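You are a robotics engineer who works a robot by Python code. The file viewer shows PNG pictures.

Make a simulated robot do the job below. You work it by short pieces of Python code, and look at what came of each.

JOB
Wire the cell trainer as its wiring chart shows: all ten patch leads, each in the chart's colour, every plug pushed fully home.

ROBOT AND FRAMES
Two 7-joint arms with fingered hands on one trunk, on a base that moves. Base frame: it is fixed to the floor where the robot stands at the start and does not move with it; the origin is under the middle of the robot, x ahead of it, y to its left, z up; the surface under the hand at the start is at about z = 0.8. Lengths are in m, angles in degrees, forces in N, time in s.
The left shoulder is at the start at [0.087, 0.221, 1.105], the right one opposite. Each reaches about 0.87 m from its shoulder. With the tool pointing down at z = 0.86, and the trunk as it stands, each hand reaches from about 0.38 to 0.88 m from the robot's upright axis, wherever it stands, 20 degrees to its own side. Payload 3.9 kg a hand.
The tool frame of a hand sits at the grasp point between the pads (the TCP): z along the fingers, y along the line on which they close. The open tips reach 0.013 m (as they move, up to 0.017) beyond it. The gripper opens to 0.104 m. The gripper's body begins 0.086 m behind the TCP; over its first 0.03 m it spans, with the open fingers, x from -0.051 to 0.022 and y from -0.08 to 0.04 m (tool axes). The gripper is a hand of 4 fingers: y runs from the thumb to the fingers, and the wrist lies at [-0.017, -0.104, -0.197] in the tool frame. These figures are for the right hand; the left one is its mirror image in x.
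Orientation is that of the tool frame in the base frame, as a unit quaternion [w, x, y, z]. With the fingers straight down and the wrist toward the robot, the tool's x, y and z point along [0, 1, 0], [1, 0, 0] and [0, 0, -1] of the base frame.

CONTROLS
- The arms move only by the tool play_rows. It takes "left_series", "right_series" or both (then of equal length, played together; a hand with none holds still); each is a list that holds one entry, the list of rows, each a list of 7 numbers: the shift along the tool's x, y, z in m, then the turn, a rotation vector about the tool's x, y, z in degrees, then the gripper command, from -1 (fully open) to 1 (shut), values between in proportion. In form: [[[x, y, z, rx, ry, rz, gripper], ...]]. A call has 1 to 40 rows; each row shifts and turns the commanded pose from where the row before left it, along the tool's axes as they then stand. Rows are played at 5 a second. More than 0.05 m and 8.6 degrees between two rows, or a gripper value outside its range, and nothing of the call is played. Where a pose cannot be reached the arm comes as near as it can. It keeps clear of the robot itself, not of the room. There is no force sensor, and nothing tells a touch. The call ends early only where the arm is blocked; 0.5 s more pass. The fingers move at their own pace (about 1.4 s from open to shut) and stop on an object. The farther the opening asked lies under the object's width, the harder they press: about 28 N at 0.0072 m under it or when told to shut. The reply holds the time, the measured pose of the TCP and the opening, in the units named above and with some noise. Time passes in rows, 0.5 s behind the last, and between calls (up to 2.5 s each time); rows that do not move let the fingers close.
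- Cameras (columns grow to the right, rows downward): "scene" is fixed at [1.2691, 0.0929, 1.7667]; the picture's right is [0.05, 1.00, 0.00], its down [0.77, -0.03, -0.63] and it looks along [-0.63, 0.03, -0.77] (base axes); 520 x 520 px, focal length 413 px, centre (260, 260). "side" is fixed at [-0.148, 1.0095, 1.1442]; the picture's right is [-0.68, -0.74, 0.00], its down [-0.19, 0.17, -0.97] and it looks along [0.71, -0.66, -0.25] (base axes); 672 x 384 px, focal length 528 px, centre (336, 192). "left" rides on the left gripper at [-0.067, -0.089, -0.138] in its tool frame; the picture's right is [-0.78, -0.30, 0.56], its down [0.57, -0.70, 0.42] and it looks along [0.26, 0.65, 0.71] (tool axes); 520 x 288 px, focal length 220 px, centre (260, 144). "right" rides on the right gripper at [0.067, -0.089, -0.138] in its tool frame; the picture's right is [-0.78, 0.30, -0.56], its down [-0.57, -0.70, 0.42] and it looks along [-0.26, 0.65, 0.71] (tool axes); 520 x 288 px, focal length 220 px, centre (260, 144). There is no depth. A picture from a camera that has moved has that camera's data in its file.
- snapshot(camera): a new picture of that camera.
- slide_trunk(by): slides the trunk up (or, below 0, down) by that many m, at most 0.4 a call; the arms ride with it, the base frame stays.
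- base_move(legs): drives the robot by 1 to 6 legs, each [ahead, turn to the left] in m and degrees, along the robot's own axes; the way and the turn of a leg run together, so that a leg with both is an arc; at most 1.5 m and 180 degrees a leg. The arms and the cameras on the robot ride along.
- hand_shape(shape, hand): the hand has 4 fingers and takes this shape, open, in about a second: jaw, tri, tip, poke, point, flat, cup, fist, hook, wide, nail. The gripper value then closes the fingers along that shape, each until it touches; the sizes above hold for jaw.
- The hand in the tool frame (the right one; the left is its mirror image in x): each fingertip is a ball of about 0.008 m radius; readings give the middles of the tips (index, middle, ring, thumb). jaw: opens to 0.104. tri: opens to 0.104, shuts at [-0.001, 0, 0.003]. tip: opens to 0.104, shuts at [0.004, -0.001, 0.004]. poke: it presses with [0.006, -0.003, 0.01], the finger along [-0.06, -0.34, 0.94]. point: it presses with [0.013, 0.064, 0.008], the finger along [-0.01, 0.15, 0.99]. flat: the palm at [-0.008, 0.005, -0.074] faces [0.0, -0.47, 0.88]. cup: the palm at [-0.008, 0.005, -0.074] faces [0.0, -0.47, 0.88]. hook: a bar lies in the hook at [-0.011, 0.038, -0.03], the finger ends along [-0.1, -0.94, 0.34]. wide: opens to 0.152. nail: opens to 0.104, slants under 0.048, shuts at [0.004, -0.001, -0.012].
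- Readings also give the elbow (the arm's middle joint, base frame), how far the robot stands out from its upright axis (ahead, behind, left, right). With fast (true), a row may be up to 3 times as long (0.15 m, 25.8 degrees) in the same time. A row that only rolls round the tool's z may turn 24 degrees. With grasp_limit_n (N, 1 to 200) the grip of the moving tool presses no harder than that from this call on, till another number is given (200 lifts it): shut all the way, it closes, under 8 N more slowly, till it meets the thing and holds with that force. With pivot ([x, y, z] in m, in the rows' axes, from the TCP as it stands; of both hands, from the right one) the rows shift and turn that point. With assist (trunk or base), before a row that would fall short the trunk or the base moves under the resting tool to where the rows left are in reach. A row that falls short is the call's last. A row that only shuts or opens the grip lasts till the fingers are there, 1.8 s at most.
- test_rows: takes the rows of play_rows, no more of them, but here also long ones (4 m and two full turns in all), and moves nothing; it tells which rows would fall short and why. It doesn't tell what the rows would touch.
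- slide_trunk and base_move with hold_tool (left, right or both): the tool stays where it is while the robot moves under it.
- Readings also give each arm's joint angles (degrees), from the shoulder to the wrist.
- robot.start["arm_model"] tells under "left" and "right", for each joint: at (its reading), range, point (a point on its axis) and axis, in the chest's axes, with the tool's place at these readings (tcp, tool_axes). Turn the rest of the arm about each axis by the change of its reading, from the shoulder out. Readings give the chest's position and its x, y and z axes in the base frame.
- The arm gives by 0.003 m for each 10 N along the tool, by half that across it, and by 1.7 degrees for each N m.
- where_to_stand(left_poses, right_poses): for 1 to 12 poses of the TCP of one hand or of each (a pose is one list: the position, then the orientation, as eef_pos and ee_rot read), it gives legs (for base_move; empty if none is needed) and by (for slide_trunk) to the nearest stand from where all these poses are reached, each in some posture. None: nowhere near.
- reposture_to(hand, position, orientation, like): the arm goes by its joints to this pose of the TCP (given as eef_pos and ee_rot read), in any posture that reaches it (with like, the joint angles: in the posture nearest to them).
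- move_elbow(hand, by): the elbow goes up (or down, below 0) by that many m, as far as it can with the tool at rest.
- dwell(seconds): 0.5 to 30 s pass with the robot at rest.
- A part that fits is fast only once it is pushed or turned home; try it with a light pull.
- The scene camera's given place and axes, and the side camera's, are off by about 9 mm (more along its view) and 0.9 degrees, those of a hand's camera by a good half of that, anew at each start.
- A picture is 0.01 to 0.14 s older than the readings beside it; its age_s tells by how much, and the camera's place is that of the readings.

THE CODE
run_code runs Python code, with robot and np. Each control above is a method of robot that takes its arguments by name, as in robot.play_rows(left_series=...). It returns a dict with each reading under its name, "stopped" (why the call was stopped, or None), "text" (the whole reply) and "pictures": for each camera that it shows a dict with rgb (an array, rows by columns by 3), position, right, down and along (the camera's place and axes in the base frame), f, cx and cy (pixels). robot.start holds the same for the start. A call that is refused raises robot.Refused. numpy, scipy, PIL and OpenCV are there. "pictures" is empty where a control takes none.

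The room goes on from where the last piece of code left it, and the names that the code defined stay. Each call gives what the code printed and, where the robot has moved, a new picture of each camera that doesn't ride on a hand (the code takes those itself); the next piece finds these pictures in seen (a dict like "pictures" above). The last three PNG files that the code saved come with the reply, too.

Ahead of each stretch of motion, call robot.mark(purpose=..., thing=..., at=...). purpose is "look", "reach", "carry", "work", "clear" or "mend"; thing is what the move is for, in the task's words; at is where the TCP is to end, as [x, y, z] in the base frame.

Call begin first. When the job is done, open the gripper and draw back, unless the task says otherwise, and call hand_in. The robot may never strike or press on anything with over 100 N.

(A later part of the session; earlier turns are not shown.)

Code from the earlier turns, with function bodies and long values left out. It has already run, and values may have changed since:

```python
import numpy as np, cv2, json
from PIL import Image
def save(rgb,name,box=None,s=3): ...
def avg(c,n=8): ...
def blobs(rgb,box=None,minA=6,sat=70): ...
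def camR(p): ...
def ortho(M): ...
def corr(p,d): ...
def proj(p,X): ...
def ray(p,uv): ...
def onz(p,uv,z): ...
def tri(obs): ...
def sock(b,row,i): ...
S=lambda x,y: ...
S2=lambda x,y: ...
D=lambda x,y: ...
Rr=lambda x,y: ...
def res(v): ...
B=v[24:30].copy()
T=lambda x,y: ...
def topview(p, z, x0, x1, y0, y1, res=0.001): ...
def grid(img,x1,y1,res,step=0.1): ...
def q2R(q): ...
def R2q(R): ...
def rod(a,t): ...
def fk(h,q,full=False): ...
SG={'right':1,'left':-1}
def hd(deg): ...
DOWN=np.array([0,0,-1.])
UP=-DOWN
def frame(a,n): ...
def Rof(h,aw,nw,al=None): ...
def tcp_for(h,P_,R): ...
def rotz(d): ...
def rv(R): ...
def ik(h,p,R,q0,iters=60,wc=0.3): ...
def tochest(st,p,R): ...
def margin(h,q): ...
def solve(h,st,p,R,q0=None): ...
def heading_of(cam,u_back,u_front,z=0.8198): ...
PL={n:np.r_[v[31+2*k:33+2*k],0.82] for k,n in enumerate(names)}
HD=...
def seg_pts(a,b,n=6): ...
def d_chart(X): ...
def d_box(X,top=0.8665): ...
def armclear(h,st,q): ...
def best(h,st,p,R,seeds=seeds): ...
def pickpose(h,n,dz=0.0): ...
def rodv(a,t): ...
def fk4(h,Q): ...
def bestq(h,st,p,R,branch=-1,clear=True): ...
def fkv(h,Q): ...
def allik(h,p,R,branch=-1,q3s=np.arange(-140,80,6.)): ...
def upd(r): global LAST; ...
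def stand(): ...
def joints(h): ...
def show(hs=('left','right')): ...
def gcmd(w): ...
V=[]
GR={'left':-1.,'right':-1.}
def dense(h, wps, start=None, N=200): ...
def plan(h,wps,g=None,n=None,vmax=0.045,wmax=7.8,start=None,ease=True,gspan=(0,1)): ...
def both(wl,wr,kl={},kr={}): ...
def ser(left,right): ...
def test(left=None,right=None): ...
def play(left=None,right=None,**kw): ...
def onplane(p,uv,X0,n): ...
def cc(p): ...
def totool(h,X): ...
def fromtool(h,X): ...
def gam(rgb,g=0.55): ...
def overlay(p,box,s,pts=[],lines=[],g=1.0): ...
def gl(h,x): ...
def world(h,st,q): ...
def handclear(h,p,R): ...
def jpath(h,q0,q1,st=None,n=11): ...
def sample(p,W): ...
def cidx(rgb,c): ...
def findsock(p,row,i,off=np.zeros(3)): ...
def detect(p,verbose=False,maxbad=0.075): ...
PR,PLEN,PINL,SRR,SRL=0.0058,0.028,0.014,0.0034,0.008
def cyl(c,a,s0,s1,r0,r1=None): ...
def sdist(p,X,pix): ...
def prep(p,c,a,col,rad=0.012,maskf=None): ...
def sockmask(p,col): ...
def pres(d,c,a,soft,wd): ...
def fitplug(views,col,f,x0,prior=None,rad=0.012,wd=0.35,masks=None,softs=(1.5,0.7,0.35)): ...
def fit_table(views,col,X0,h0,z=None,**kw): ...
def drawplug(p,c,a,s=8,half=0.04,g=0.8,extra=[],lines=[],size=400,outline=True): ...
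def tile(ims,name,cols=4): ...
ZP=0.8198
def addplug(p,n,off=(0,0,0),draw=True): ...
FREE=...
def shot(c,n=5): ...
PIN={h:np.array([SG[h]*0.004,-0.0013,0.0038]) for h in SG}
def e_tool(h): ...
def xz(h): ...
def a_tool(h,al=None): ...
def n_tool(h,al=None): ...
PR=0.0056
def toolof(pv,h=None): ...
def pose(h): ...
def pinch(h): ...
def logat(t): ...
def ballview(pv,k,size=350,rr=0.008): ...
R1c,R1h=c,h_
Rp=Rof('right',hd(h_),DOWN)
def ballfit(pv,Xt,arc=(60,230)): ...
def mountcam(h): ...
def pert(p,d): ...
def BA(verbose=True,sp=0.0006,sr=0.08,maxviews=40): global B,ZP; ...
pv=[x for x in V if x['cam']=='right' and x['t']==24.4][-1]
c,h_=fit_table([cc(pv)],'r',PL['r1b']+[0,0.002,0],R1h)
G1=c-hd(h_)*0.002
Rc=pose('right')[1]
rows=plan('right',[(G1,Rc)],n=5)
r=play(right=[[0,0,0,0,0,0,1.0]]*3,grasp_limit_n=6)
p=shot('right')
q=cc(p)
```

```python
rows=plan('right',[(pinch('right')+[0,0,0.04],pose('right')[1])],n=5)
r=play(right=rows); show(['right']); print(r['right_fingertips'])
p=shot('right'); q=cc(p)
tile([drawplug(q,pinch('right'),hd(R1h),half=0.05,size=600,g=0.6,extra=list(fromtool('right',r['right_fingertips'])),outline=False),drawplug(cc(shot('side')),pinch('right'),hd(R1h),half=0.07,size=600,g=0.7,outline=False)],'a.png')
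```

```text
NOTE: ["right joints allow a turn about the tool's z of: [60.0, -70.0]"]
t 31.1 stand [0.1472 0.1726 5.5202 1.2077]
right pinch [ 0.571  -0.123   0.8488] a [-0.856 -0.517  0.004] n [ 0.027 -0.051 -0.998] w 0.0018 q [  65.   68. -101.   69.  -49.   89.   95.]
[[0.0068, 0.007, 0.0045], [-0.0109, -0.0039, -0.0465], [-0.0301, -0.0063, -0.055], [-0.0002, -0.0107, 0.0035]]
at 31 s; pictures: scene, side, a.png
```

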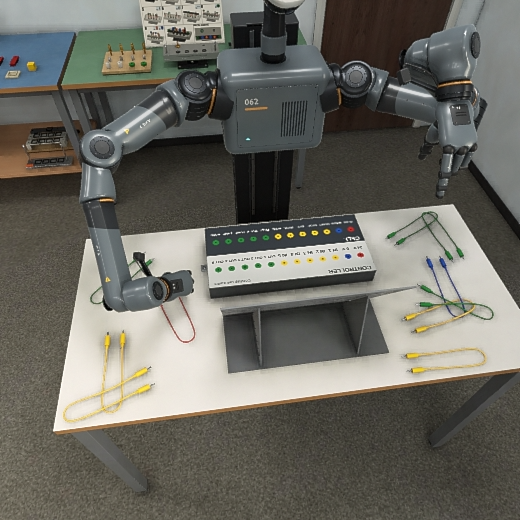

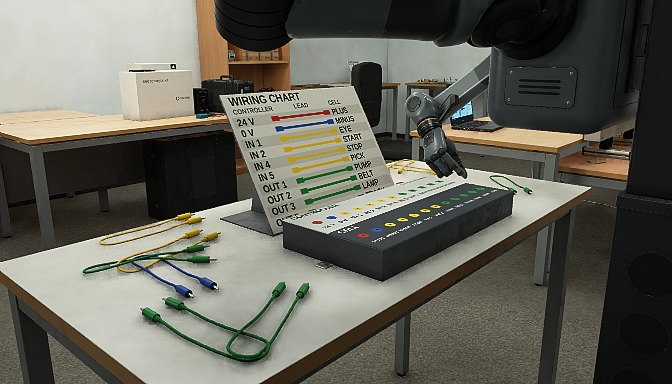

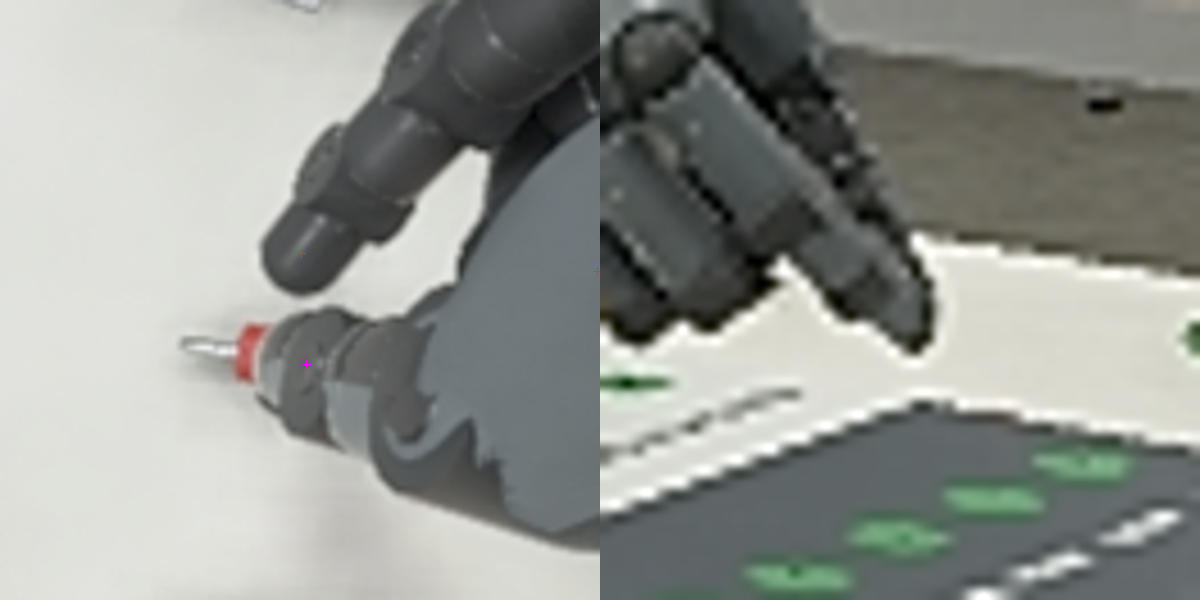

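```python
robot.mark(purpose='mend',thing='red patch lead, first plug',at=[0.58,-0.11,0.84])
r=upd(robot.hand_shape(shape='nail',hand='right')); GR['right']=-1.
R0_=Rof('right',hd(R1h),DOWN,al=0)
rows=plan('right',[(np.array([0.585,-0.112,0.835]),R0_)]); 
for x in rows: x[6]=gcmd(0.0225)
test(right=rows)
r=play(right=rows); show(['right']); print(r['right_fingertips'])
p=shot('right'); q=cc(p)
Image.fromarray(np.hstack([overlay(q,(170,100,350,280),4,g=0.5,pts=list(fromtool('right',r['right_fingertips']))),drawplug(cc(shot('side')),pinch('right')+[0,0,0.03],hd(R1h),half=0.08,size=720,g=0.6,outline=False)])).save('a.png')
```

```text
TEST: every row is in reach
right fingertips at the last pose, as now bent (base frame): [[0.561, -0.059, 0.836], [0.6, -0.111, 0.884], [0.619, -0.109, 0.892], [0.605, -0.167, 0.836]]
NOTE: ["right joints allow a turn about the tool's z of: [200.0, -270.0]"]
t 34.9 stand [0.148  0.1716 5.5202 1.21  ]
right pinch [ 0.5838 -0.1127  0.8364] a [-0.632 -0.389 -0.67 ] n [ 0.571  0.35  -0.743] w 0.0244 q [ 52.  90. -91.  93. -37.  58.  62.]
[[0.0092, 0.0173, -0.0124], [-0.0108, -0.0046, -0.0463], [-0.0299, -0.007, -0.0556], [0.0003, -0.0219, -0.0149]]
at 35 s; pictures: scene, side, a.png
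```

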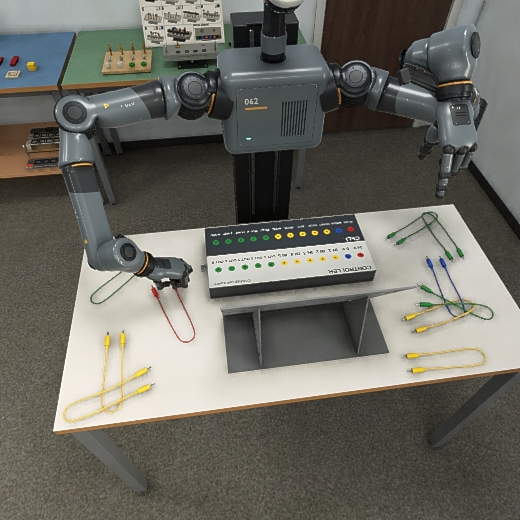

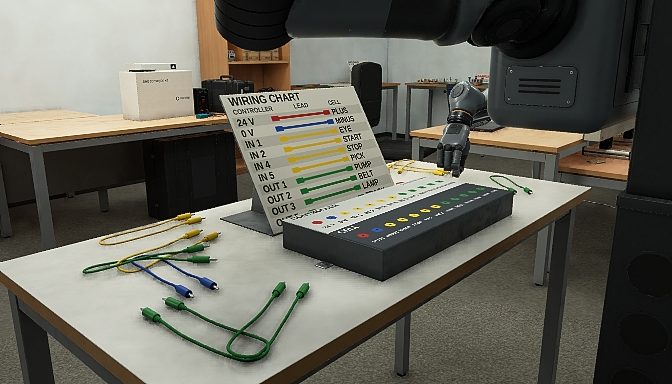

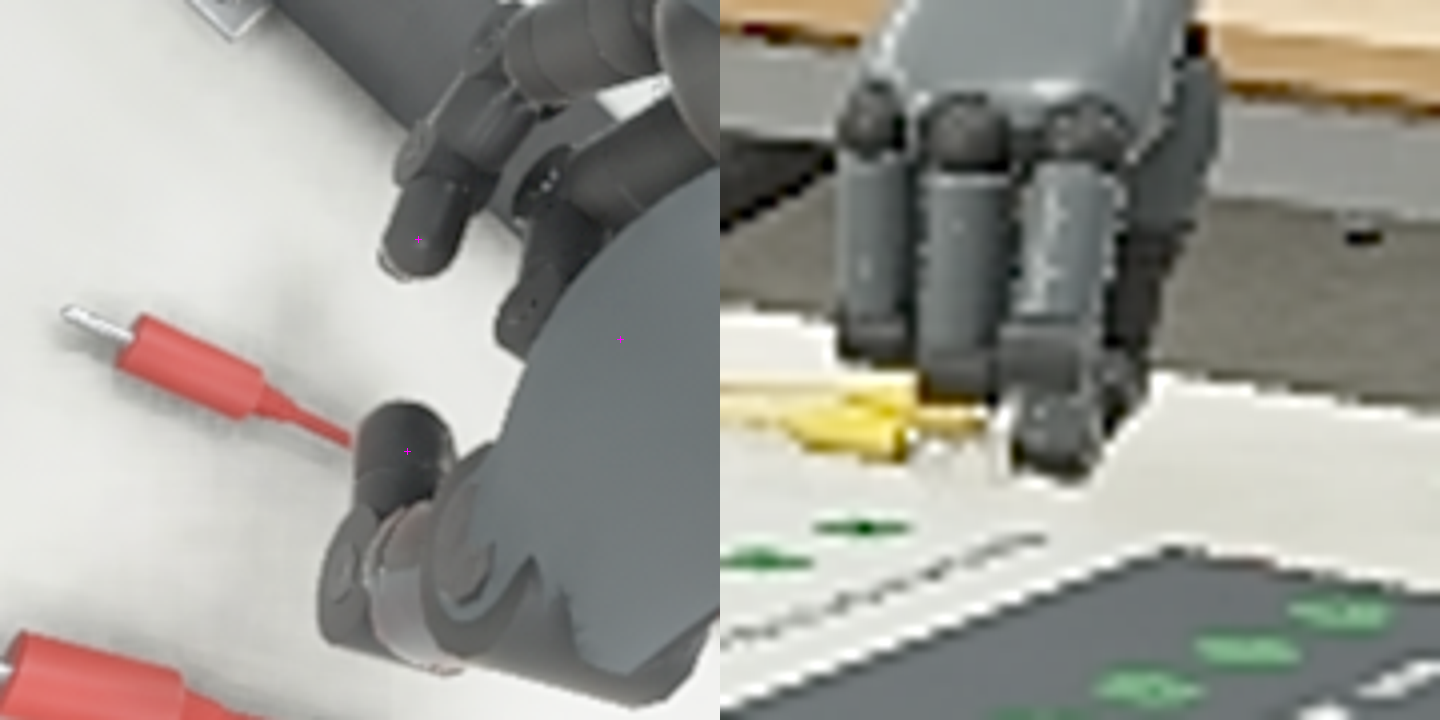

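```python
X0=onz(q,(170+192/4,100+367/4),ZP); c,h_=fit_table([q],'r',X0,-150); print(c,h_)
NAIL={h:np.array([SG[h]*0.0045,-0.0018,-0.013]) for h in SG}
def Rnail(h,head,skew=10,flip=False):
    # tool z down; plug axis along tool x, turned by skew toward the square of the thumb-index line
    s=np.radians(skew); a=np.array([SG[h]*np.cos(s),-np.sin(s),0])*(-1 if flip else 1)
    return frame(hd(head),DOWN)@frame(a,np.array([0,0,1.])).T
def via(h,pt,X,R): return (np.asarray(X)-R@(pt-PIN[h]),R)   # waypoint putting tool point pt at X
Rn=Rnail('right',h_); G1=c.copy(); G1[2]=0.8078
rows=plan('right',[via('right',NAIL['right'],G1+[0,0,0.02],Rn),via('right',NAIL['right'],G1,Rn)],n=6); test(right=rows)
robot.mark(purpose='reach',thing='red patch lead, first plug',at=(G1-Rn@NAIL['right']).tolist())
r=play(right=rows); show(['right']); print(G1,r['right_fingertips'],fromtool('right',r['right_fingertips']))
p=shot('right'); q=cc(p)
tile([drawplug(q,c,hd(h_),half=0.045,size=700,g=0.6,extra=list(fromtool('right',r['right_fingertips'])))],'a.png')
```

```text
[ 0.5651 -0.1221  0.8065] -156.48631893204498
TEST: every row is in reach
right fingertips at the last pose, as now bent (base frame): [[0.557, -0.104, 0.805], [0.581, -0.119, 0.839], [0.6, -0.118, 0.848], [0.573, -0.14, 0.807]]
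NOTE: ["right joints allow a turn about the tool's z of: [190.0, -300.0]"]
t 36.5 stand [0.1466 0.1723 5.5145 1.2082]
right pinch [ 0.567  -0.1214  0.7916] a [-0.641 -0.374 -0.67 ] n [ 0.597  0.306 -0.742] w 0.0229 q [ 46.  89. -92.  93. -36.  51.  58.]
[ 0.5651 -0.1221  0.8078] [[0.0084, 0.0176, -0.011], [-0.0107, -0.0046, -0.0456], [-0.0313, -0.0073, -0.0542], [0.0012, -0.0206, -0.0134]] [[ 0.5583 -0.104   0.8064]
 [ 0.5821 -0.1212  0.841 ]
 [ 0.6027 -0.1191  0.8496]
 [ 0.5742 -0.1395  0.8087]]
at 37 s; pictures: scene, side, a.png
```

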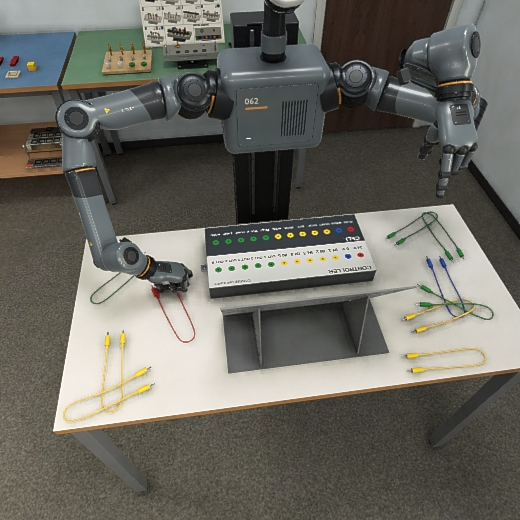

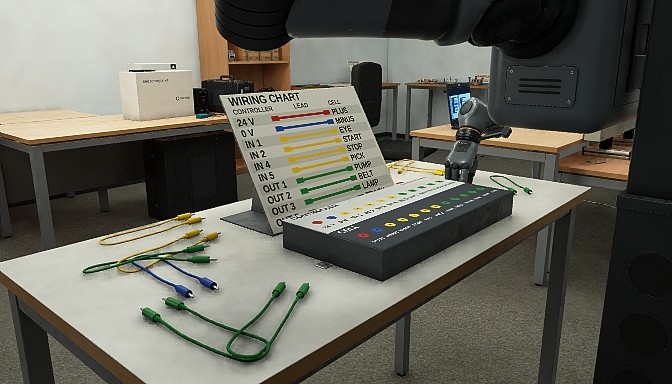

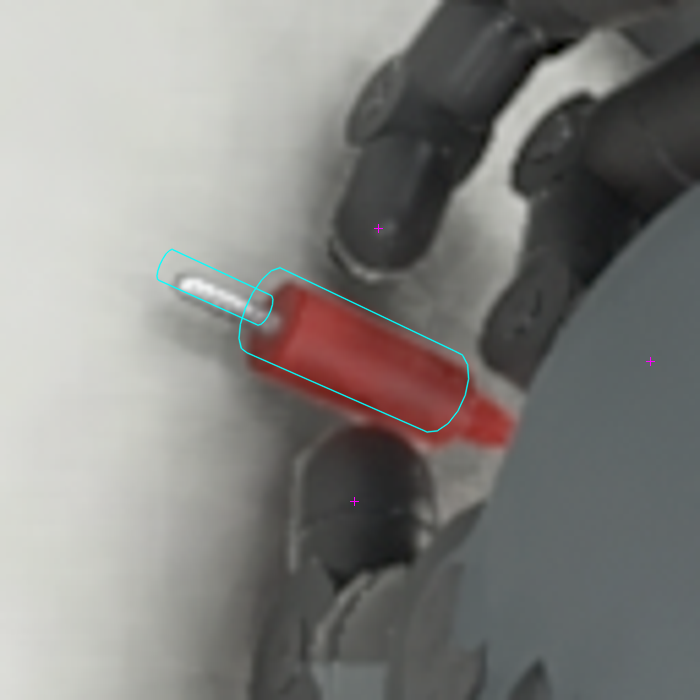

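```python
pv=[x for x in V if x['cam']=='right' and x['t']==34.9][-1]
PL['r1c']=c.copy(); HD['r1c']=h_
ims=[]
print(addplug(pv,'r1c')); print(addplug(p,'r1c'))
Image.fromarray(np.vstack([overlay(cc(x),(0,0,520,288),2.2,g=0.7,pts=[PL[n] for n in ['r1c','r2','gD1','gD2']]+[FREE['bolt']]+[sock(B,a,i) for a in (0,1) for i in range(12)]) for x in (pv,p)])).save('a.png')
```

```text
(array([ 0.5651, -0.1221,  0.8065]), np.float64(-156.4863189321455))
(array([ 0.5673, -0.1228,  0.8065]), np.float64(-156.55680418695715))
at 37 s; pictures: a.png
```

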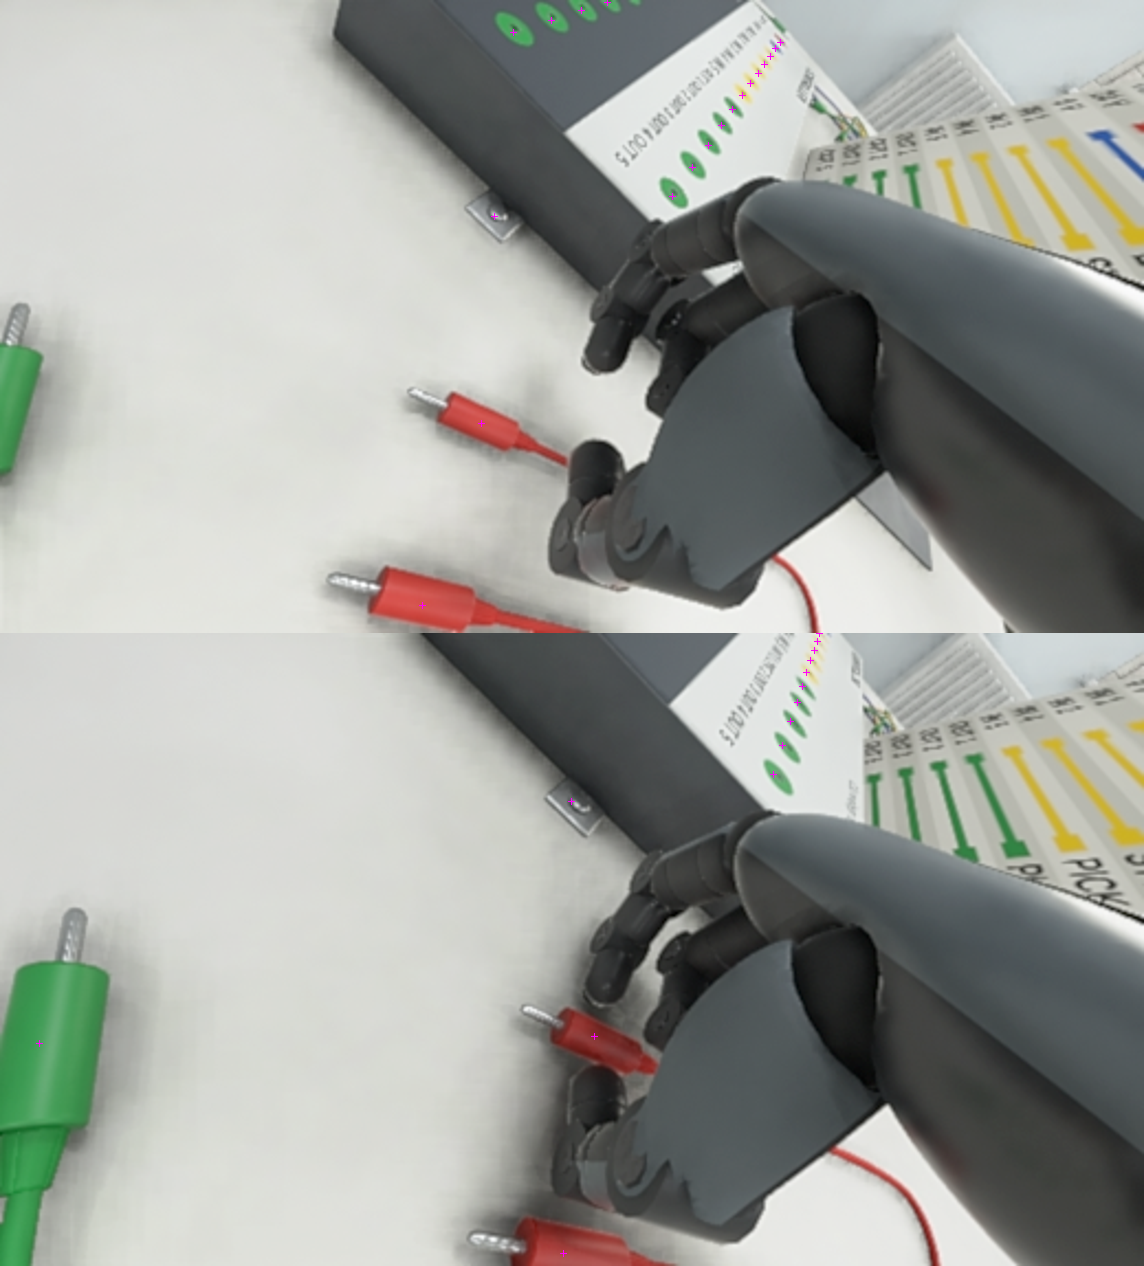

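```python
print(addplug(pv,'r2'),addplug(p,'gD1'))
pv['pts']['bolt']=np.array((498/2.2,213/2.2)); p['pts']['bolt']=np.array((579/2.2,(802-633.6)/2.2))
for x in (pv,p): print(len(detect(x,maxbad=0.11,verbose=False)))
BA(sp=0.0009)
def ccd(p): return pert(cc(p),p.get('d',np.zeros(6)))
def fitsize(pv,n):
    global PR,PLEN
    q=ccd(pv); best=None; k=(PR,PLEN)
    for pr in (0.0052,0.0055,0.0058,0.0061):
        for pl_ in (0.026,0.027,0.028,0.029):
            PR,PLEN=pr,pl_; c,h_=fit_table([q],n[0],PL[n],HD[n],softs=(0.5,)); d=prep(q,c,hd(h_),n[0],0.006); e=(pres(d,c,hd(h_),0.35,0.35)**2).sum()
            if best is None or e<best[0]: best=(e,pr,pl_)
    PR,PLEN=k; return best
print(fitsize(p,'gD1'),fitsize(p,'r1c'),fitsize(pv,'r2'),fitsize(pv,'r1c'))
print(fromtool('right',r['right_fingertips'])+p['d'][:3])
tile([drawplug(ccd(p),PL['gD1']+hd(139)*0.004,hd(139),half=0.045,size=700,g=0.8,outline=False),drawplug(ccd(p),PL['r1c'],hd(h_),half=0.03,size=700,g=0.5)],'a.png')
```

```text
(array([ 0.5891, -0.1747,  0.8065]), np.float64(-153.54260851245547)) (array([ 0.4831, -0.2096,  0.8065]), np.float64(139.3843254132666))
6
3
scene [ -6.4   2.9 -23.3] [ 0.32  0.45 -0.19] sd [2.3 2.5 2. ]
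side [  8.8   1.3 -22.8] [0.05 0.27 0.13] sd [2.5 1.1 2.4]
left [2.4 3.6 0.4] [-0.3   0.07 -0.16] sd [0.8 0.8 1.5]
right [-3.1 -0.7 10.1] [-0.22 -0.33  0.41] sd [0.3 0.3 0.7]
B [0.4802 0.2135 0.855  0.0929 0.0381 0.1054] sd [0.0007 0.0007 0.0007 0.0018] ZP 0.807 0.0007
left 8.2 0 0.16 [-0.5  0.   0.3] [-0.02  0.04  0.03]
right 8.2 0 0.15 [-0.5 -0.3 -0.1] [-0.01  0.02 -0.02]
right 14.5 13 0.07 [ 0.7  0.1 -0.2] [ 0.01 -0.04  0.07]
left 0 13 0.04 [0.5 0.1 0.1] [ 0.02 -0.04 -0.01]
right 0 3 0.11 [0.4 0.1 0.4] [ 0.03  0.01 -0.04]
right 16.2 19 0.1 [-0.4  0.3 -0.2] [ 0.02 -0.02 -0.  ]
right 17.9 4 0.04 [0.4 0.1 0. ] [-0.02  0.02 -0.07]
right 22.2 8 0.07 [ 0.1 -0.3 -0. ] [ 0.01 -0.    0.  ]
right 23.5 3 0.05 [-0.   0.8  0.6] [ 0.02  0.01 -0.01]
right 34.9 6 0.09 [ 0.3 -0.8 -0.8] [-0.01  0.05 -0.07]
right 36.5 3 0.14 [-2.  -0.1 -0.5] [-0.   -0.01  0.13]
(np.float64(31.153562152305216), 0.0061, 0.029) (np.float64(24.160704552139006), 0.0061, 0.028) (np.float64(23.011821933840412), 0.0061, 0.027) (np.float64(9.799160166535078), 0.0061, 0.027)
[[ 0.5563 -0.1042  0.8059]
 [ 0.5801 -0.1214  0.8405]
 [ 0.6007 -0.1192  0.8491]
 [ 0.5723 -0.1396  0.8082]]
at 37 s; pictures: a.png
```

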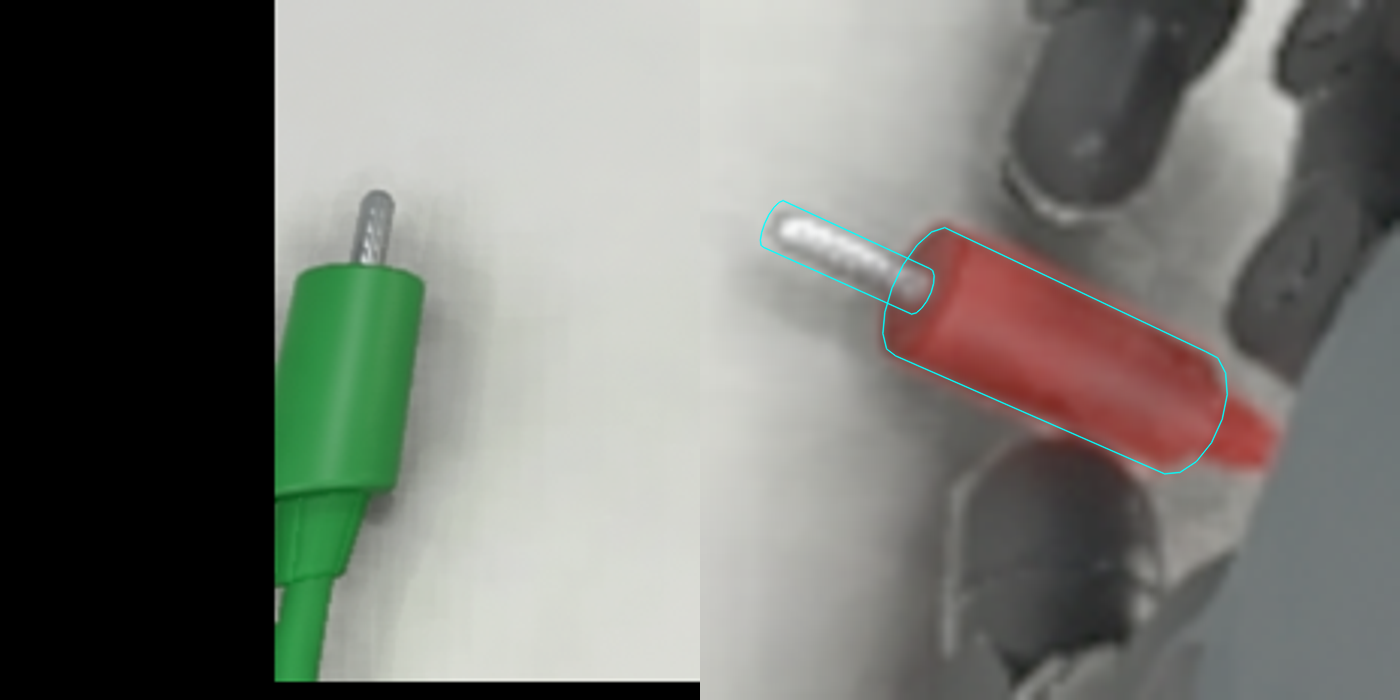

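```python
PR,PLEN=0.006,0.0275
robot.mark(purpose='carry',thing='red patch lead, first plug',at=(G1+[0,0,0.04]-Rn@NAIL['right']).tolist())
r=play(right=[[0,0,0,0,0,0,1.0]]*2,grasp_limit_n=5); print(r['clock'],r['right_width'],r['right_fingertips'],fromtool('right',r['right_fingertips']))
pa=shot('right'); fa=fromtool('right',r['right_fingertips']); ca=fromtool('right',NAIL['right'])
r=play(right=[[0,0,-0.008,0,0,0,1.0]]*5); print(r['clock'],r['right_width'],r['right_fingertips'])
pb=shot('right')
tile([drawplug(cc(pa),ca,hd(h_),half=0.04,size=500,g=0.5,extra=fa,outline=False),drawplug(cc(pb),fromtool('right',NAIL['right']),hd(h_),half=0.04,size=500,g=0.5,extra=fromtool('right',r['right_fingertips']),outline=False),drawplug(cc(shot('side')),fromtool('right',NAIL['right']),hd(h_),half=0.06,size=500,g=0.6,outline=False)],'a.png')
```

```text
NOTE: ["right joints allow a turn about the tool's z of: [190.0, -300.0]"]
37.4 0.0108 [[0.0076, 0.0104, -0.0116], [-0.0107, -0.0046, -0.0456], [-0.0313, -0.0073, -0.0542], [0.0013, -0.0156, -0.0133]] [[ 0.5609 -0.1106  0.8071]
 [ 0.5822 -0.121   0.841 ]
 [ 0.6029 -0.1188  0.8496]
 [ 0.5731 -0.1344  0.8087]]
NOTE: ["right joints allow a turn about the tool's z of: [60.0, -270.0]"]
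38.8 0.0075 [[0.008, 0.0097, -0.0125], [-0.0112, -0.0036, -0.0554], [-0.0298, -0.0057, -0.0613], [0.0005, -0.0139, -0.0142]]
at 39 s; pictures: scene, side, a.png
```

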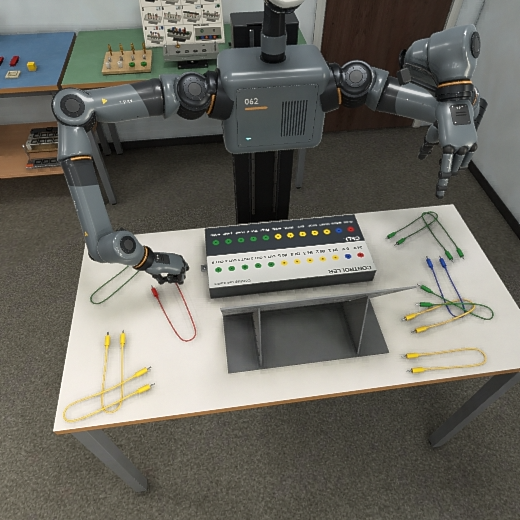

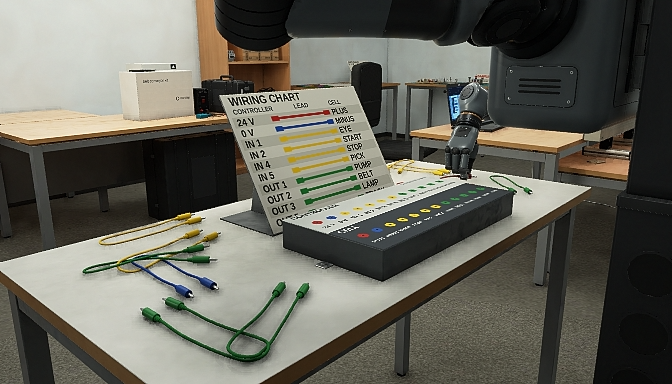

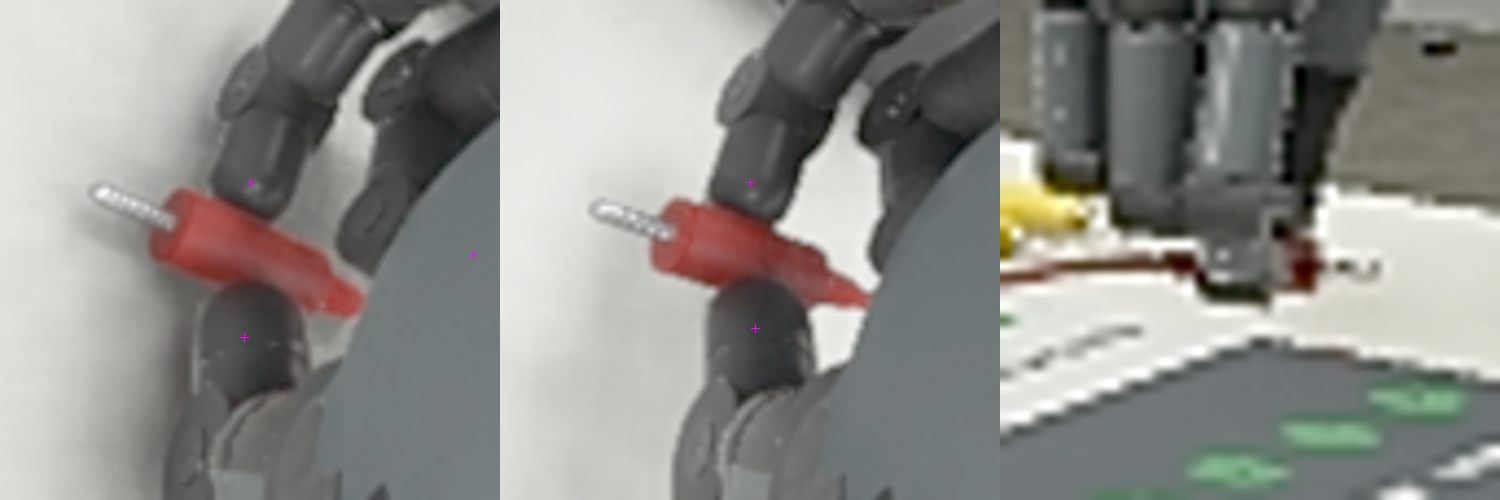

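```python
Rc=pose('right')[1]
tg=np.array([0.575,-0.13,1.085])
rows=plan('right',[via('right',NAIL['right'],tg,Rc)],vmax=0.025); test(right=rows)
robot.mark(purpose='carry',thing='red patch lead',at=(tg+[0,0,0.14]-Rc@NAIL['right']).tolist())
r=play(right=rows); print(r['clock'],r['right_width'],r['right_fingertips'])
ps=shot('scene'); pd_=shot('side'); pa=shot('right')
r=upd(robot.slide_trunk(by=0.14)); show(); print(r['right_fingertips'])
pb=shot('right'); ps2=shot('scene'); pd2=shot('side')
tile([drawplug(cc(x),toolof(x)[0]+toolof(x)[1]@NAIL['right'],hd(h_),half=0.04,size=400,g=0.5,outline=False) for x in (pa,pb)],'a.png')
Image.fromarray(np.hstack([overlay(cc(x),(380,0,560,240),3,g=0.7) for x in (pd_,pd2)])).save('b.png')
Image.fromarray(np.hstack([overlay(cc(x),(70,130,230,370),3,g=0.7) for x in (ps,ps2)])).save('c.png')
```

```text
TEST: every row is in reach
right fingertips at the last pose, as now bent (base frame): [[0.571, -0.12, 1.084], [0.593, -0.127, 1.127], [0.612, -0.126, 1.134], [0.584, -0.141, 1.086]]
NOTE: ["right joints allow a turn about the tool's z of: [90.0, -270.0]"]
41.7 0.0073 [[0.008, 0.0097, -0.0125], [-0.0112, -0.0036, -0.0554], [-0.0298, -0.0057, -0.0613], [0.0005, -0.0139, -0.0142]]
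t 44.0 stand [0.1482 0.1719 5.5202 1.3479]
left pinch [0.6366 0.4683 1.3885] a [-0.144 -0.728 -0.67 ] n [ 0.092  0.665 -0.741] w 0.0983 q [  53.   70.   -9.  124.   75. -107.   50.]
right pinch [ 0.5775 -0.1281  1.2085] a [-0.641 -0.375 -0.67 ] n [ 0.597  0.306 -0.742] w 0.0073 q [ 68. 112. -80. 104. -36.  80.  80.]
[[0.008, 0.0097, -0.0125], [-0.0112, -0.0036, -0.0554], [-0.0298, -0.0057, -0.0613], [0.0005, -0.0139, -0.0142]]
at 48 s; pictures: scene, side, a.png, b.png, c.png
```

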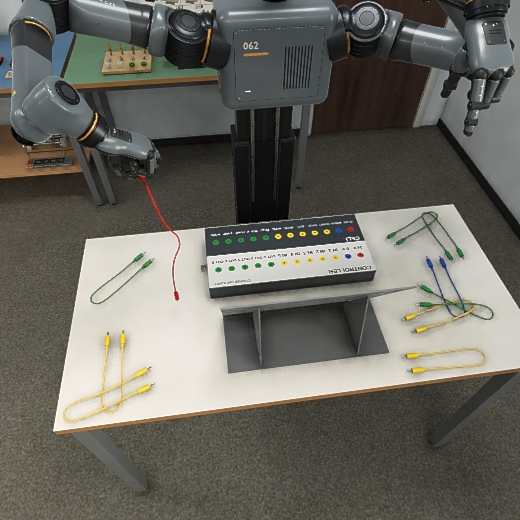

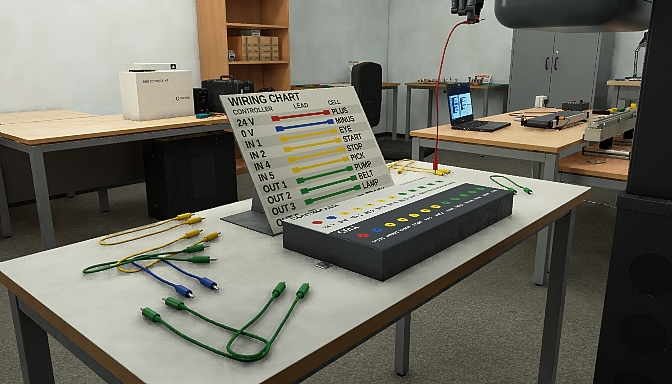

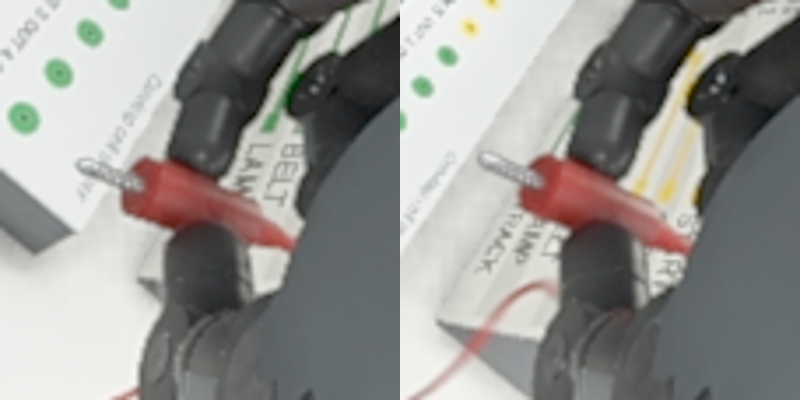

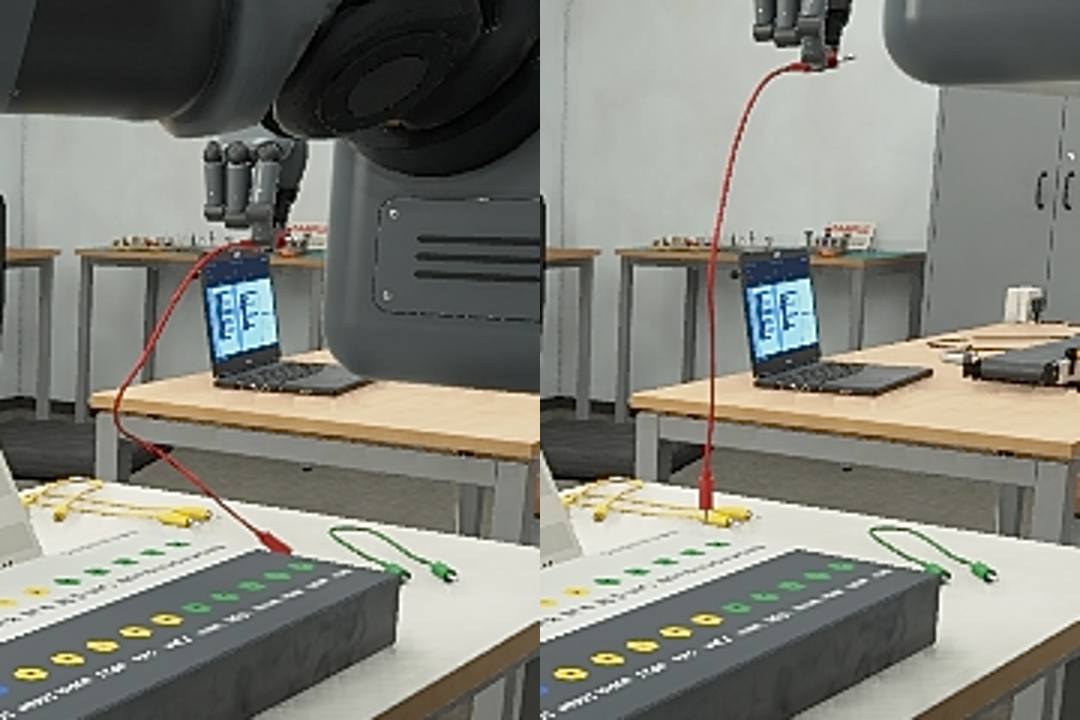

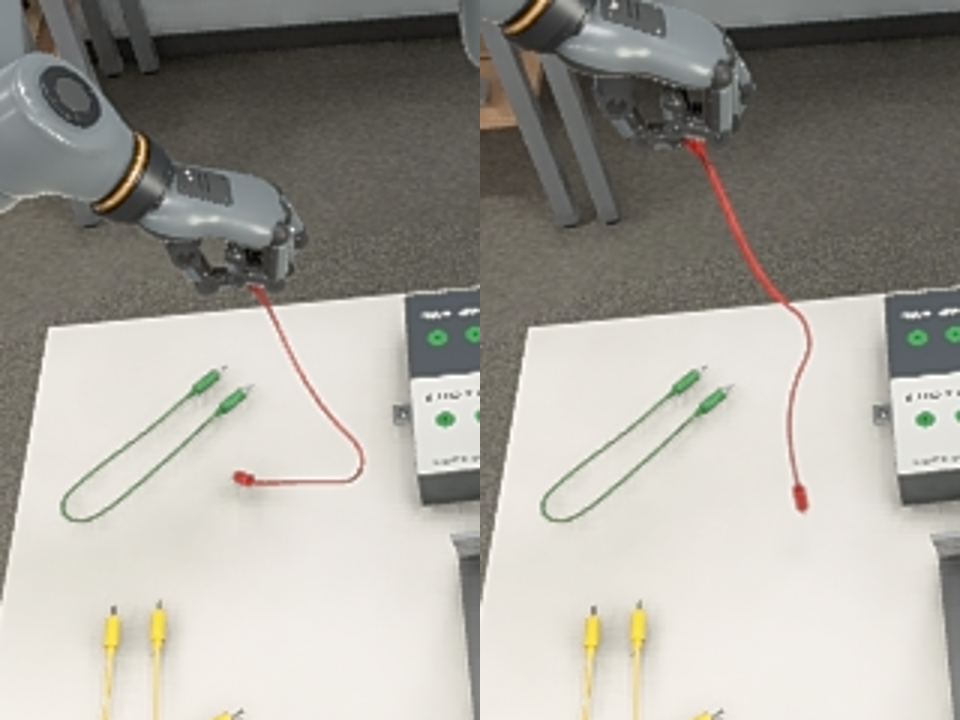

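```python
ALPHA=np.radians(42)
PIN={h:np.array([-SG[h]*0.002,0.001,0.004]) for h in SG}
def e_tool(h): return np.array([0,1.,0])
ps=shot('scene'); pd_=shot('side')
def fit_free(views,col,X0,a0=DOWN,sa=20,**kw):
    a0=np.asarray(a0,float); u=np.cross(a0,[0.2,0.9,0.37]); u/=np.linalg.norm(u); w=np.cross(a0,u)
    def f(x):
        a=a0+(u*x[3]+w*x[4])*0.035; return X0+x[:3]/1000,a/np.linalg.norm(a)
    x,(c,a)=fitplug(views,col,f,np.zeros(5),prior=lambda x:np.r_[x[:3]/30,x[3:]*2/sa]*0.5,**kw); return c,a
X0=tri([(cc(ps),(177,296)),(cc(pd_),(435.5,164))]); c,a=fit_free([cc(ps),cc(pd_)],'r',X0); print(X0,c,a,fromtool('right',NAIL['right']))
def Rins(h,be): return Rof(h,DOWN,hd(be))
def Rshake(h,be,flip=False): return frame(UP,hd(be))@frame(np.array([SG[h]*(-1 if flip else 1),0,0.]),np.array([0,0,1.])).T
for tz in (1.35,1.45):
    st=stand()[:3]+(tz,)
    for X in [(0.5,0.25,1.05),(0.55,0.22,1.05),(0.58,0.2,1.1),(0.6,0.2,1.25),(0.55,0.3,1.0)]:
        out=[]
        for be in (-45,-25,-5,15):
            R=Rins('left',be); q_,s,k=bestq('left',st,tcp_for('left',X,R),R,clear=False); out.append(round(s))
        o2=[]
        for be in (15,35,55):
            R=Rins('right',be); q_,s,k=bestq('right',st,tcp_for('right',X,R),R,clear=False); o2.append(round(s))
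        o3=[]
        for be in (15,35,55):
            R=Rshake('right',be); o3.append([round(bestq('right',st,tcp_for('right',np.array(X)+[0,0,0.38],R),R,branch=b,clear=False)[1]) for b in (-1,1)])
        print(tz,X,'left',out,'right',o2,'right high',o3)
```

```text
[ 0.646  -0.0989  0.8676] [ 0.6462 -0.0996  0.867 ] [-0.0303 -0.0307 -0.9991] [ 0.5771 -0.1287  1.2253]
1.35 (0.5, 0.25, 1.05) left [8, 12, 3, -1] right [7, 14, 19] right high [[-1, 2], [5, 8], [-1, -1]]
1.35 (0.55, 0.22, 1.05) left [13, 20, 10, 6] right [11, 21, 14] right high [[1, 6], [6, 6], [-1, -1]]
1.35 (0.58, 0.2, 1.1) left [15, 19, 10, 5] right [8, 17, 13] right high [[0, 8], [-1, 7], [-1, -1]]
1.35 (0.6, 0.2, 1.25) left [15, 13, 5, -1] right [-1, 7, 14] right high [[7, 7], [5, 22], [6, 19]]
1.35 (0.55, 0.3, 1.0) left [20, 19, 19, 11] right [23, 30, 24] right high [[7, 9], [5, 14], [6, 6]]
1.45 (0.5, 0.25, 1.05) left [17, 26, 20, 16] right [22, 29, 25] right high [[3, 1], [4, 10], [-1, -1]]
1.45 (0.55, 0.22, 1.05) left [25, 30, 25, 22] right [26, 30, 25] right high [[4, 6], [9, 7], [-1, -1]]
1.45 (0.58, 0.2, 1.1) left [24, 30, 22, 18] right [21, 29, 23] right high [[-1, 11], [7, 4], [-1, -1]]
1.45 (0.6, 0.2, 1.25) left [16, 7, 9, 4] right [7, 7, 15] right high [[6, 8], [-1, 12], [-1, 4]]
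1.45 (0.55, 0.3, 1.0) left [30, 25, 30, 30] right [30, 30, 30] right high [[6, 8], [12, 10], [12, 11]]
at 48 s; pictures: none, as the robot has not moved
```

```python
def short(r):
    return [ (k,str(v)[:230]) for k,v in r.items() if 'short' in k] or 'ok'
def tst(left=None,right=None): return short(robot.test_rows(**ser(left,right)))
Rc=pose('right')[1]; off=c-fromtool('right',NAIL['right']); print(off)
dz=0.1
for X in [(0.56,0.20,1.0),(0.58,0.15,1.0),(0.6,0.1,1.0)]:
  for yaw in (0,-30):
    Rn=rotz(yaw)@Rc; tg=np.array(X)-rotz(yaw)@off-[0,0,dz]
    print(X,yaw,tst(right=plan('right',[via('right',NAIL['right'],tg,Rn)],vmax=0.03)))
  for be in (-40,-20):
    R=Rins('left',be); tg=np.array(X)-[0,0,dz]
    print(X,'left',be,tst(left=plan('left',[(tg-hd(be)*0.06,R),(tg,R)])))
```

```text
[ 0.0691  0.0292 -0.3583]
(0.56, 0.2, 1.0) 0 ok
(0.56, 0.2, 1.0) -30 ok
(0.56, 0.2, 1.0) left -40 [('left hand would fall short', 'row 4, 5, 6, 7, 8, 9, 10, 11 (row 4: joint 4, 6 at its end (1 is at the shoulder); short by 0.019 m and 3.0 degrees; another posture of the arm reaches the last pose; with assist the robot looks for a place from which the rows are')]
(0.56, 0.2, 1.0) left -20 [('left hand would fall short', 'row 4, 5, 6, 7, 8, 9, 10, 11 (row 4: joint 4, 6 at its end (1 is at the shoulder); short by 0.038 m and 5.0 degrees; another posture of the arm reaches the last pose; with assist the robot looks for a place from which the rows are')]
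(0.58, 0.15, 1.0) 0 ok
(0.58, 0.15, 1.0) -30 ok
(0.58, 0.15, 1.0) left -40 [('left hand would fall short', 'row 4, 5, 6, 7, 8, 9, 10, 11, 12, 13, 14 (row 4: joint 4, 6 at its end (1 is at the shoulder); short by 0.01 m and 2.0 degrees; another posture of the arm reaches the last pose; with assist the robot looks for a place from which t')]
(0.58, 0.15, 1.0) left -20 [('left hand would fall short', 'row 4, 5, 6, 7, 8, 9 (row 4: joint 4, 6 at its end (1 is at the shoulder); short by 0.03 m and 4.0 degrees; another posture of the arm reaches the last pose; with assist the robot looks for a place from which the rows are in reach')]
(0.6, 0.1, 1.0) 0 ok
(0.6, 0.1, 1.0) -30 ok
(0.6, 0.1, 1.0) left -40 [('left hand would fall short', "row 5, 6, 7, 8, 9, 10, 11, 12, 13 (row 5: the arm would meet the robot's body; short by 0.004 m and 1.0 degrees; another posture of the arm reaches the last pose; with assist the robot looks for a place from which the rows are in ")]
(0.6, 0.1, 1.0) left -20 [('left hand would fall short', 'row 4, 5, 6, 9, 10, 11 (row 4: joint 4, 6 at its end (1 is at the shoulder); short by 0.008 m and 1.0 degrees; another posture of the arm reaches the last pose; with assist the robot looks for a place from which the rows are in re')]
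at 48 s; pictures: scene, side
```

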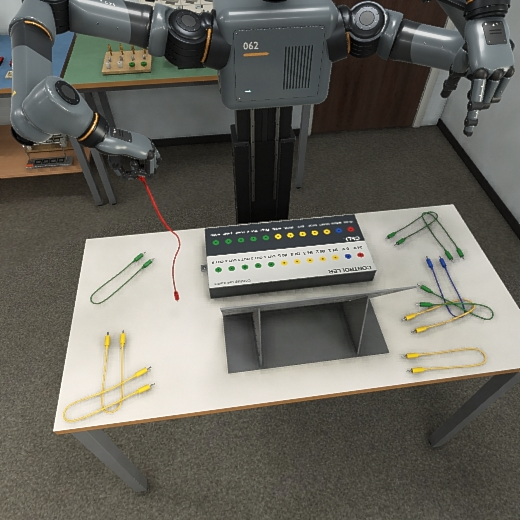

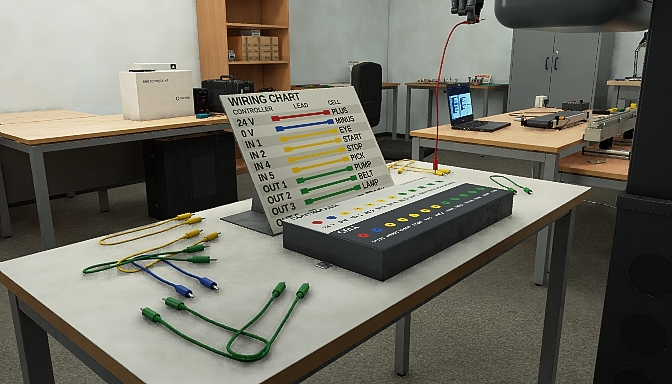

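```python
def goalq(h,Ppinch,R,q0=None,st=None,wm=4.0,branches=(-1,1)):
    st=st or stand(); q0=joints(h) if q0 is None else q0; best_=None
    for br in branches:
        qs,m=allik(h,*tochest(st,tcp_for(h,Ppinch,R),R),br,q3s=np.arange(-140,80,4.))
        for q_,m_ in zip(qs,m):
            cost=np.linalg.norm((q_-q0)*[1,1,1,1,.5,.5,.5])+wm*max(0,25-min(m_,q_[3]-15))
            if best_ is None or cost<best_[0]: best_=(cost,q_,m_)
    return best_
def jwps(h,Ppinch,R,q1=None,q0=None,st=None,n=4,start=None,info=True):
    st=st or stand(); q0=joints(h) if q0 is None else q0
    if q1 is None:
        g=goalq(h,Ppinch,R,q0,st); assert g is not None,'no IK'; q1=g[1]
    p0,R0=pose(h) if start is None else start; pm,Rm,_=world(h,st,q0); W=[]; cl=[]
    for u in np.linspace(0,1,n+1)[1:-1]:
        q_=q0+(q1-q0)*u; p_,R_,_=world(h,st,q_); W.append((p_+(p0-pm)*(1-u)+R_@PIN[h],R_)); cl.append(min(armclear(h,st,q_),handclear(h,p_,R_)))
    if info: print(h,'goal q',q1.round(),'via',[w[0].round(2).tolist() for w in W],'clear',np.round(cl,2))
    jwps.q=q1
    return W+[(np.asarray(Ppinch,float),R)]
X=np.array([0.56,0.20,1.0])
for be in (-40,-25,-10):
    R=Rins('left',be); tg=X-[0,0,dz]
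    w=jwps('left',tg-hd(be)*0.06,R)
    print(be,len(plan('left',w)),tst(left=plan('left',w+[(tg,R)])))
```

```text
left goal q [ 27.  62. -80. 105. -43.  24.  10.] via [[0.76, 0.48, 1.32], [0.82, 0.43, 1.22], [0.75, 0.33, 1.07]] clear [0.23 0.12 0.02]
-40 22 ok
left goal q [ 22.  62. -84. 120.   3.  -4. -33.] via [[0.72, 0.45, 1.26], [0.73, 0.41, 1.12], [0.67, 0.33, 0.98]] clear [0.18 0.03 0.05]
-25 19 ok
left goal q [  9.  55. -76. 118. -30. -15.  -4.] via [[0.72, 0.48, 1.26], [0.74, 0.45, 1.12], [0.68, 0.35, 0.99]] clear [0.18 0.04 0.03]
-10 19 ok
at 48 s; pictures: scene, side
```

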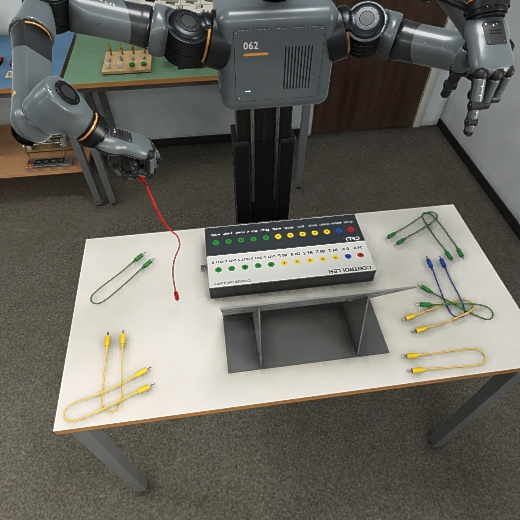

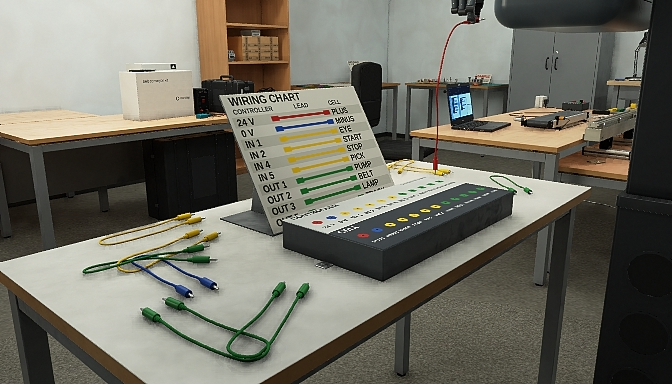

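```python
def setg(rows,g,k=0):
    for x in rows[k:]: x[6]=g
    return rows
def go(left=None,right=None,**kw):
    s=tst(left,right)
    if s!='ok': print('NOT PLAYED',s); raise RuntimeError('short')
    return play(left,right,**kw)
def play(left=None,right=None,**kw):
    r=upd(robot.play_rows(**ser(left,right),**kw))
    if left: GR['left']=left[-1][6]
    if right: GR['right']=right[-1][6]
    extra=[l for l in r['text'].split('\n') if not any(l.startswith(k) for k in ('clock','left_','right_','trunk travel','robot x','stands out','chest ','left joints allow','right joints allow'))]
    if extra: print('NOTE:',extra)
    return r
robot.mark(purpose='carry',thing='red patch lead, over the trainer',at=(X-off).tolist())
r=upd(robot.slide_trunk(by=0.1))
r=upd(robot.hand_shape(shape='tri',hand='left')); GR['left']=-1.; print(r['left_fingertips'])
Rc=pose('right')[1]; BE=-20; R=Rins('left',BE)
wl=jwps('left',X-hd(BE)*0.08+[0,0,0.01],R); wr=[via('right',NAIL['right'],X-off,Rc)]
rl,rr_=both(wl,wr,kr=dict(vmax=0.03)); setg(rl,gcmd(0.036),4)
r=go(rl,rr_); show(); print(r['left_fingertips'],r['right_fingertips'])
pl_=shot('left'); save(gam(pl_['rgb'],0.8),'l.png',s=2.5)
```

```text
[[-0.0121, 0.059, 0.0034], [0.011, 0.0557, 0.0043], [0.0298, -0.0071, -0.0539], [0.0004, -0.0595, 0.0007]]
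left goal q [ 15.  63. -80. 120. -29.  -5.  -3.] via [[0.73, 0.48, 1.37], [0.75, 0.44, 1.24], [0.68, 0.35, 1.11]] clear [0.3  0.17 0.09]
t 55.6 stand [0.1485 0.1715 5.5202 1.4448]
left pinch [0.4809 0.2264 1.0108] a [ 0.003 -0.002 -1.   ] n [ 0.94  -0.341  0.004] w 0.0349 q [ 12.  63. -78. 124. -16.  -8. -19.]
right pinch [0.4975 0.1756 1.3429] a [-0.722 -0.17  -0.671] n [ 0.651  0.163 -0.742] w 0.0066 q [ 85.  80. -73. 125. -52.  57. 137.]
[[-0.0087, 0.0258, 0.0038], [0.0106, 0.0254, 0.0037], [0.0298, -0.0071, -0.0539], [-0.0001, -0.027, 0.0027]] [[0.008, 0.0097, -0.0125], [-0.0112, -0.0036, -0.0554], [-0.0302, -0.0056, -0.0639], [0.0015, -0.0141, -0.0134]]
at 59 s; pictures: scene, side, l.png
```

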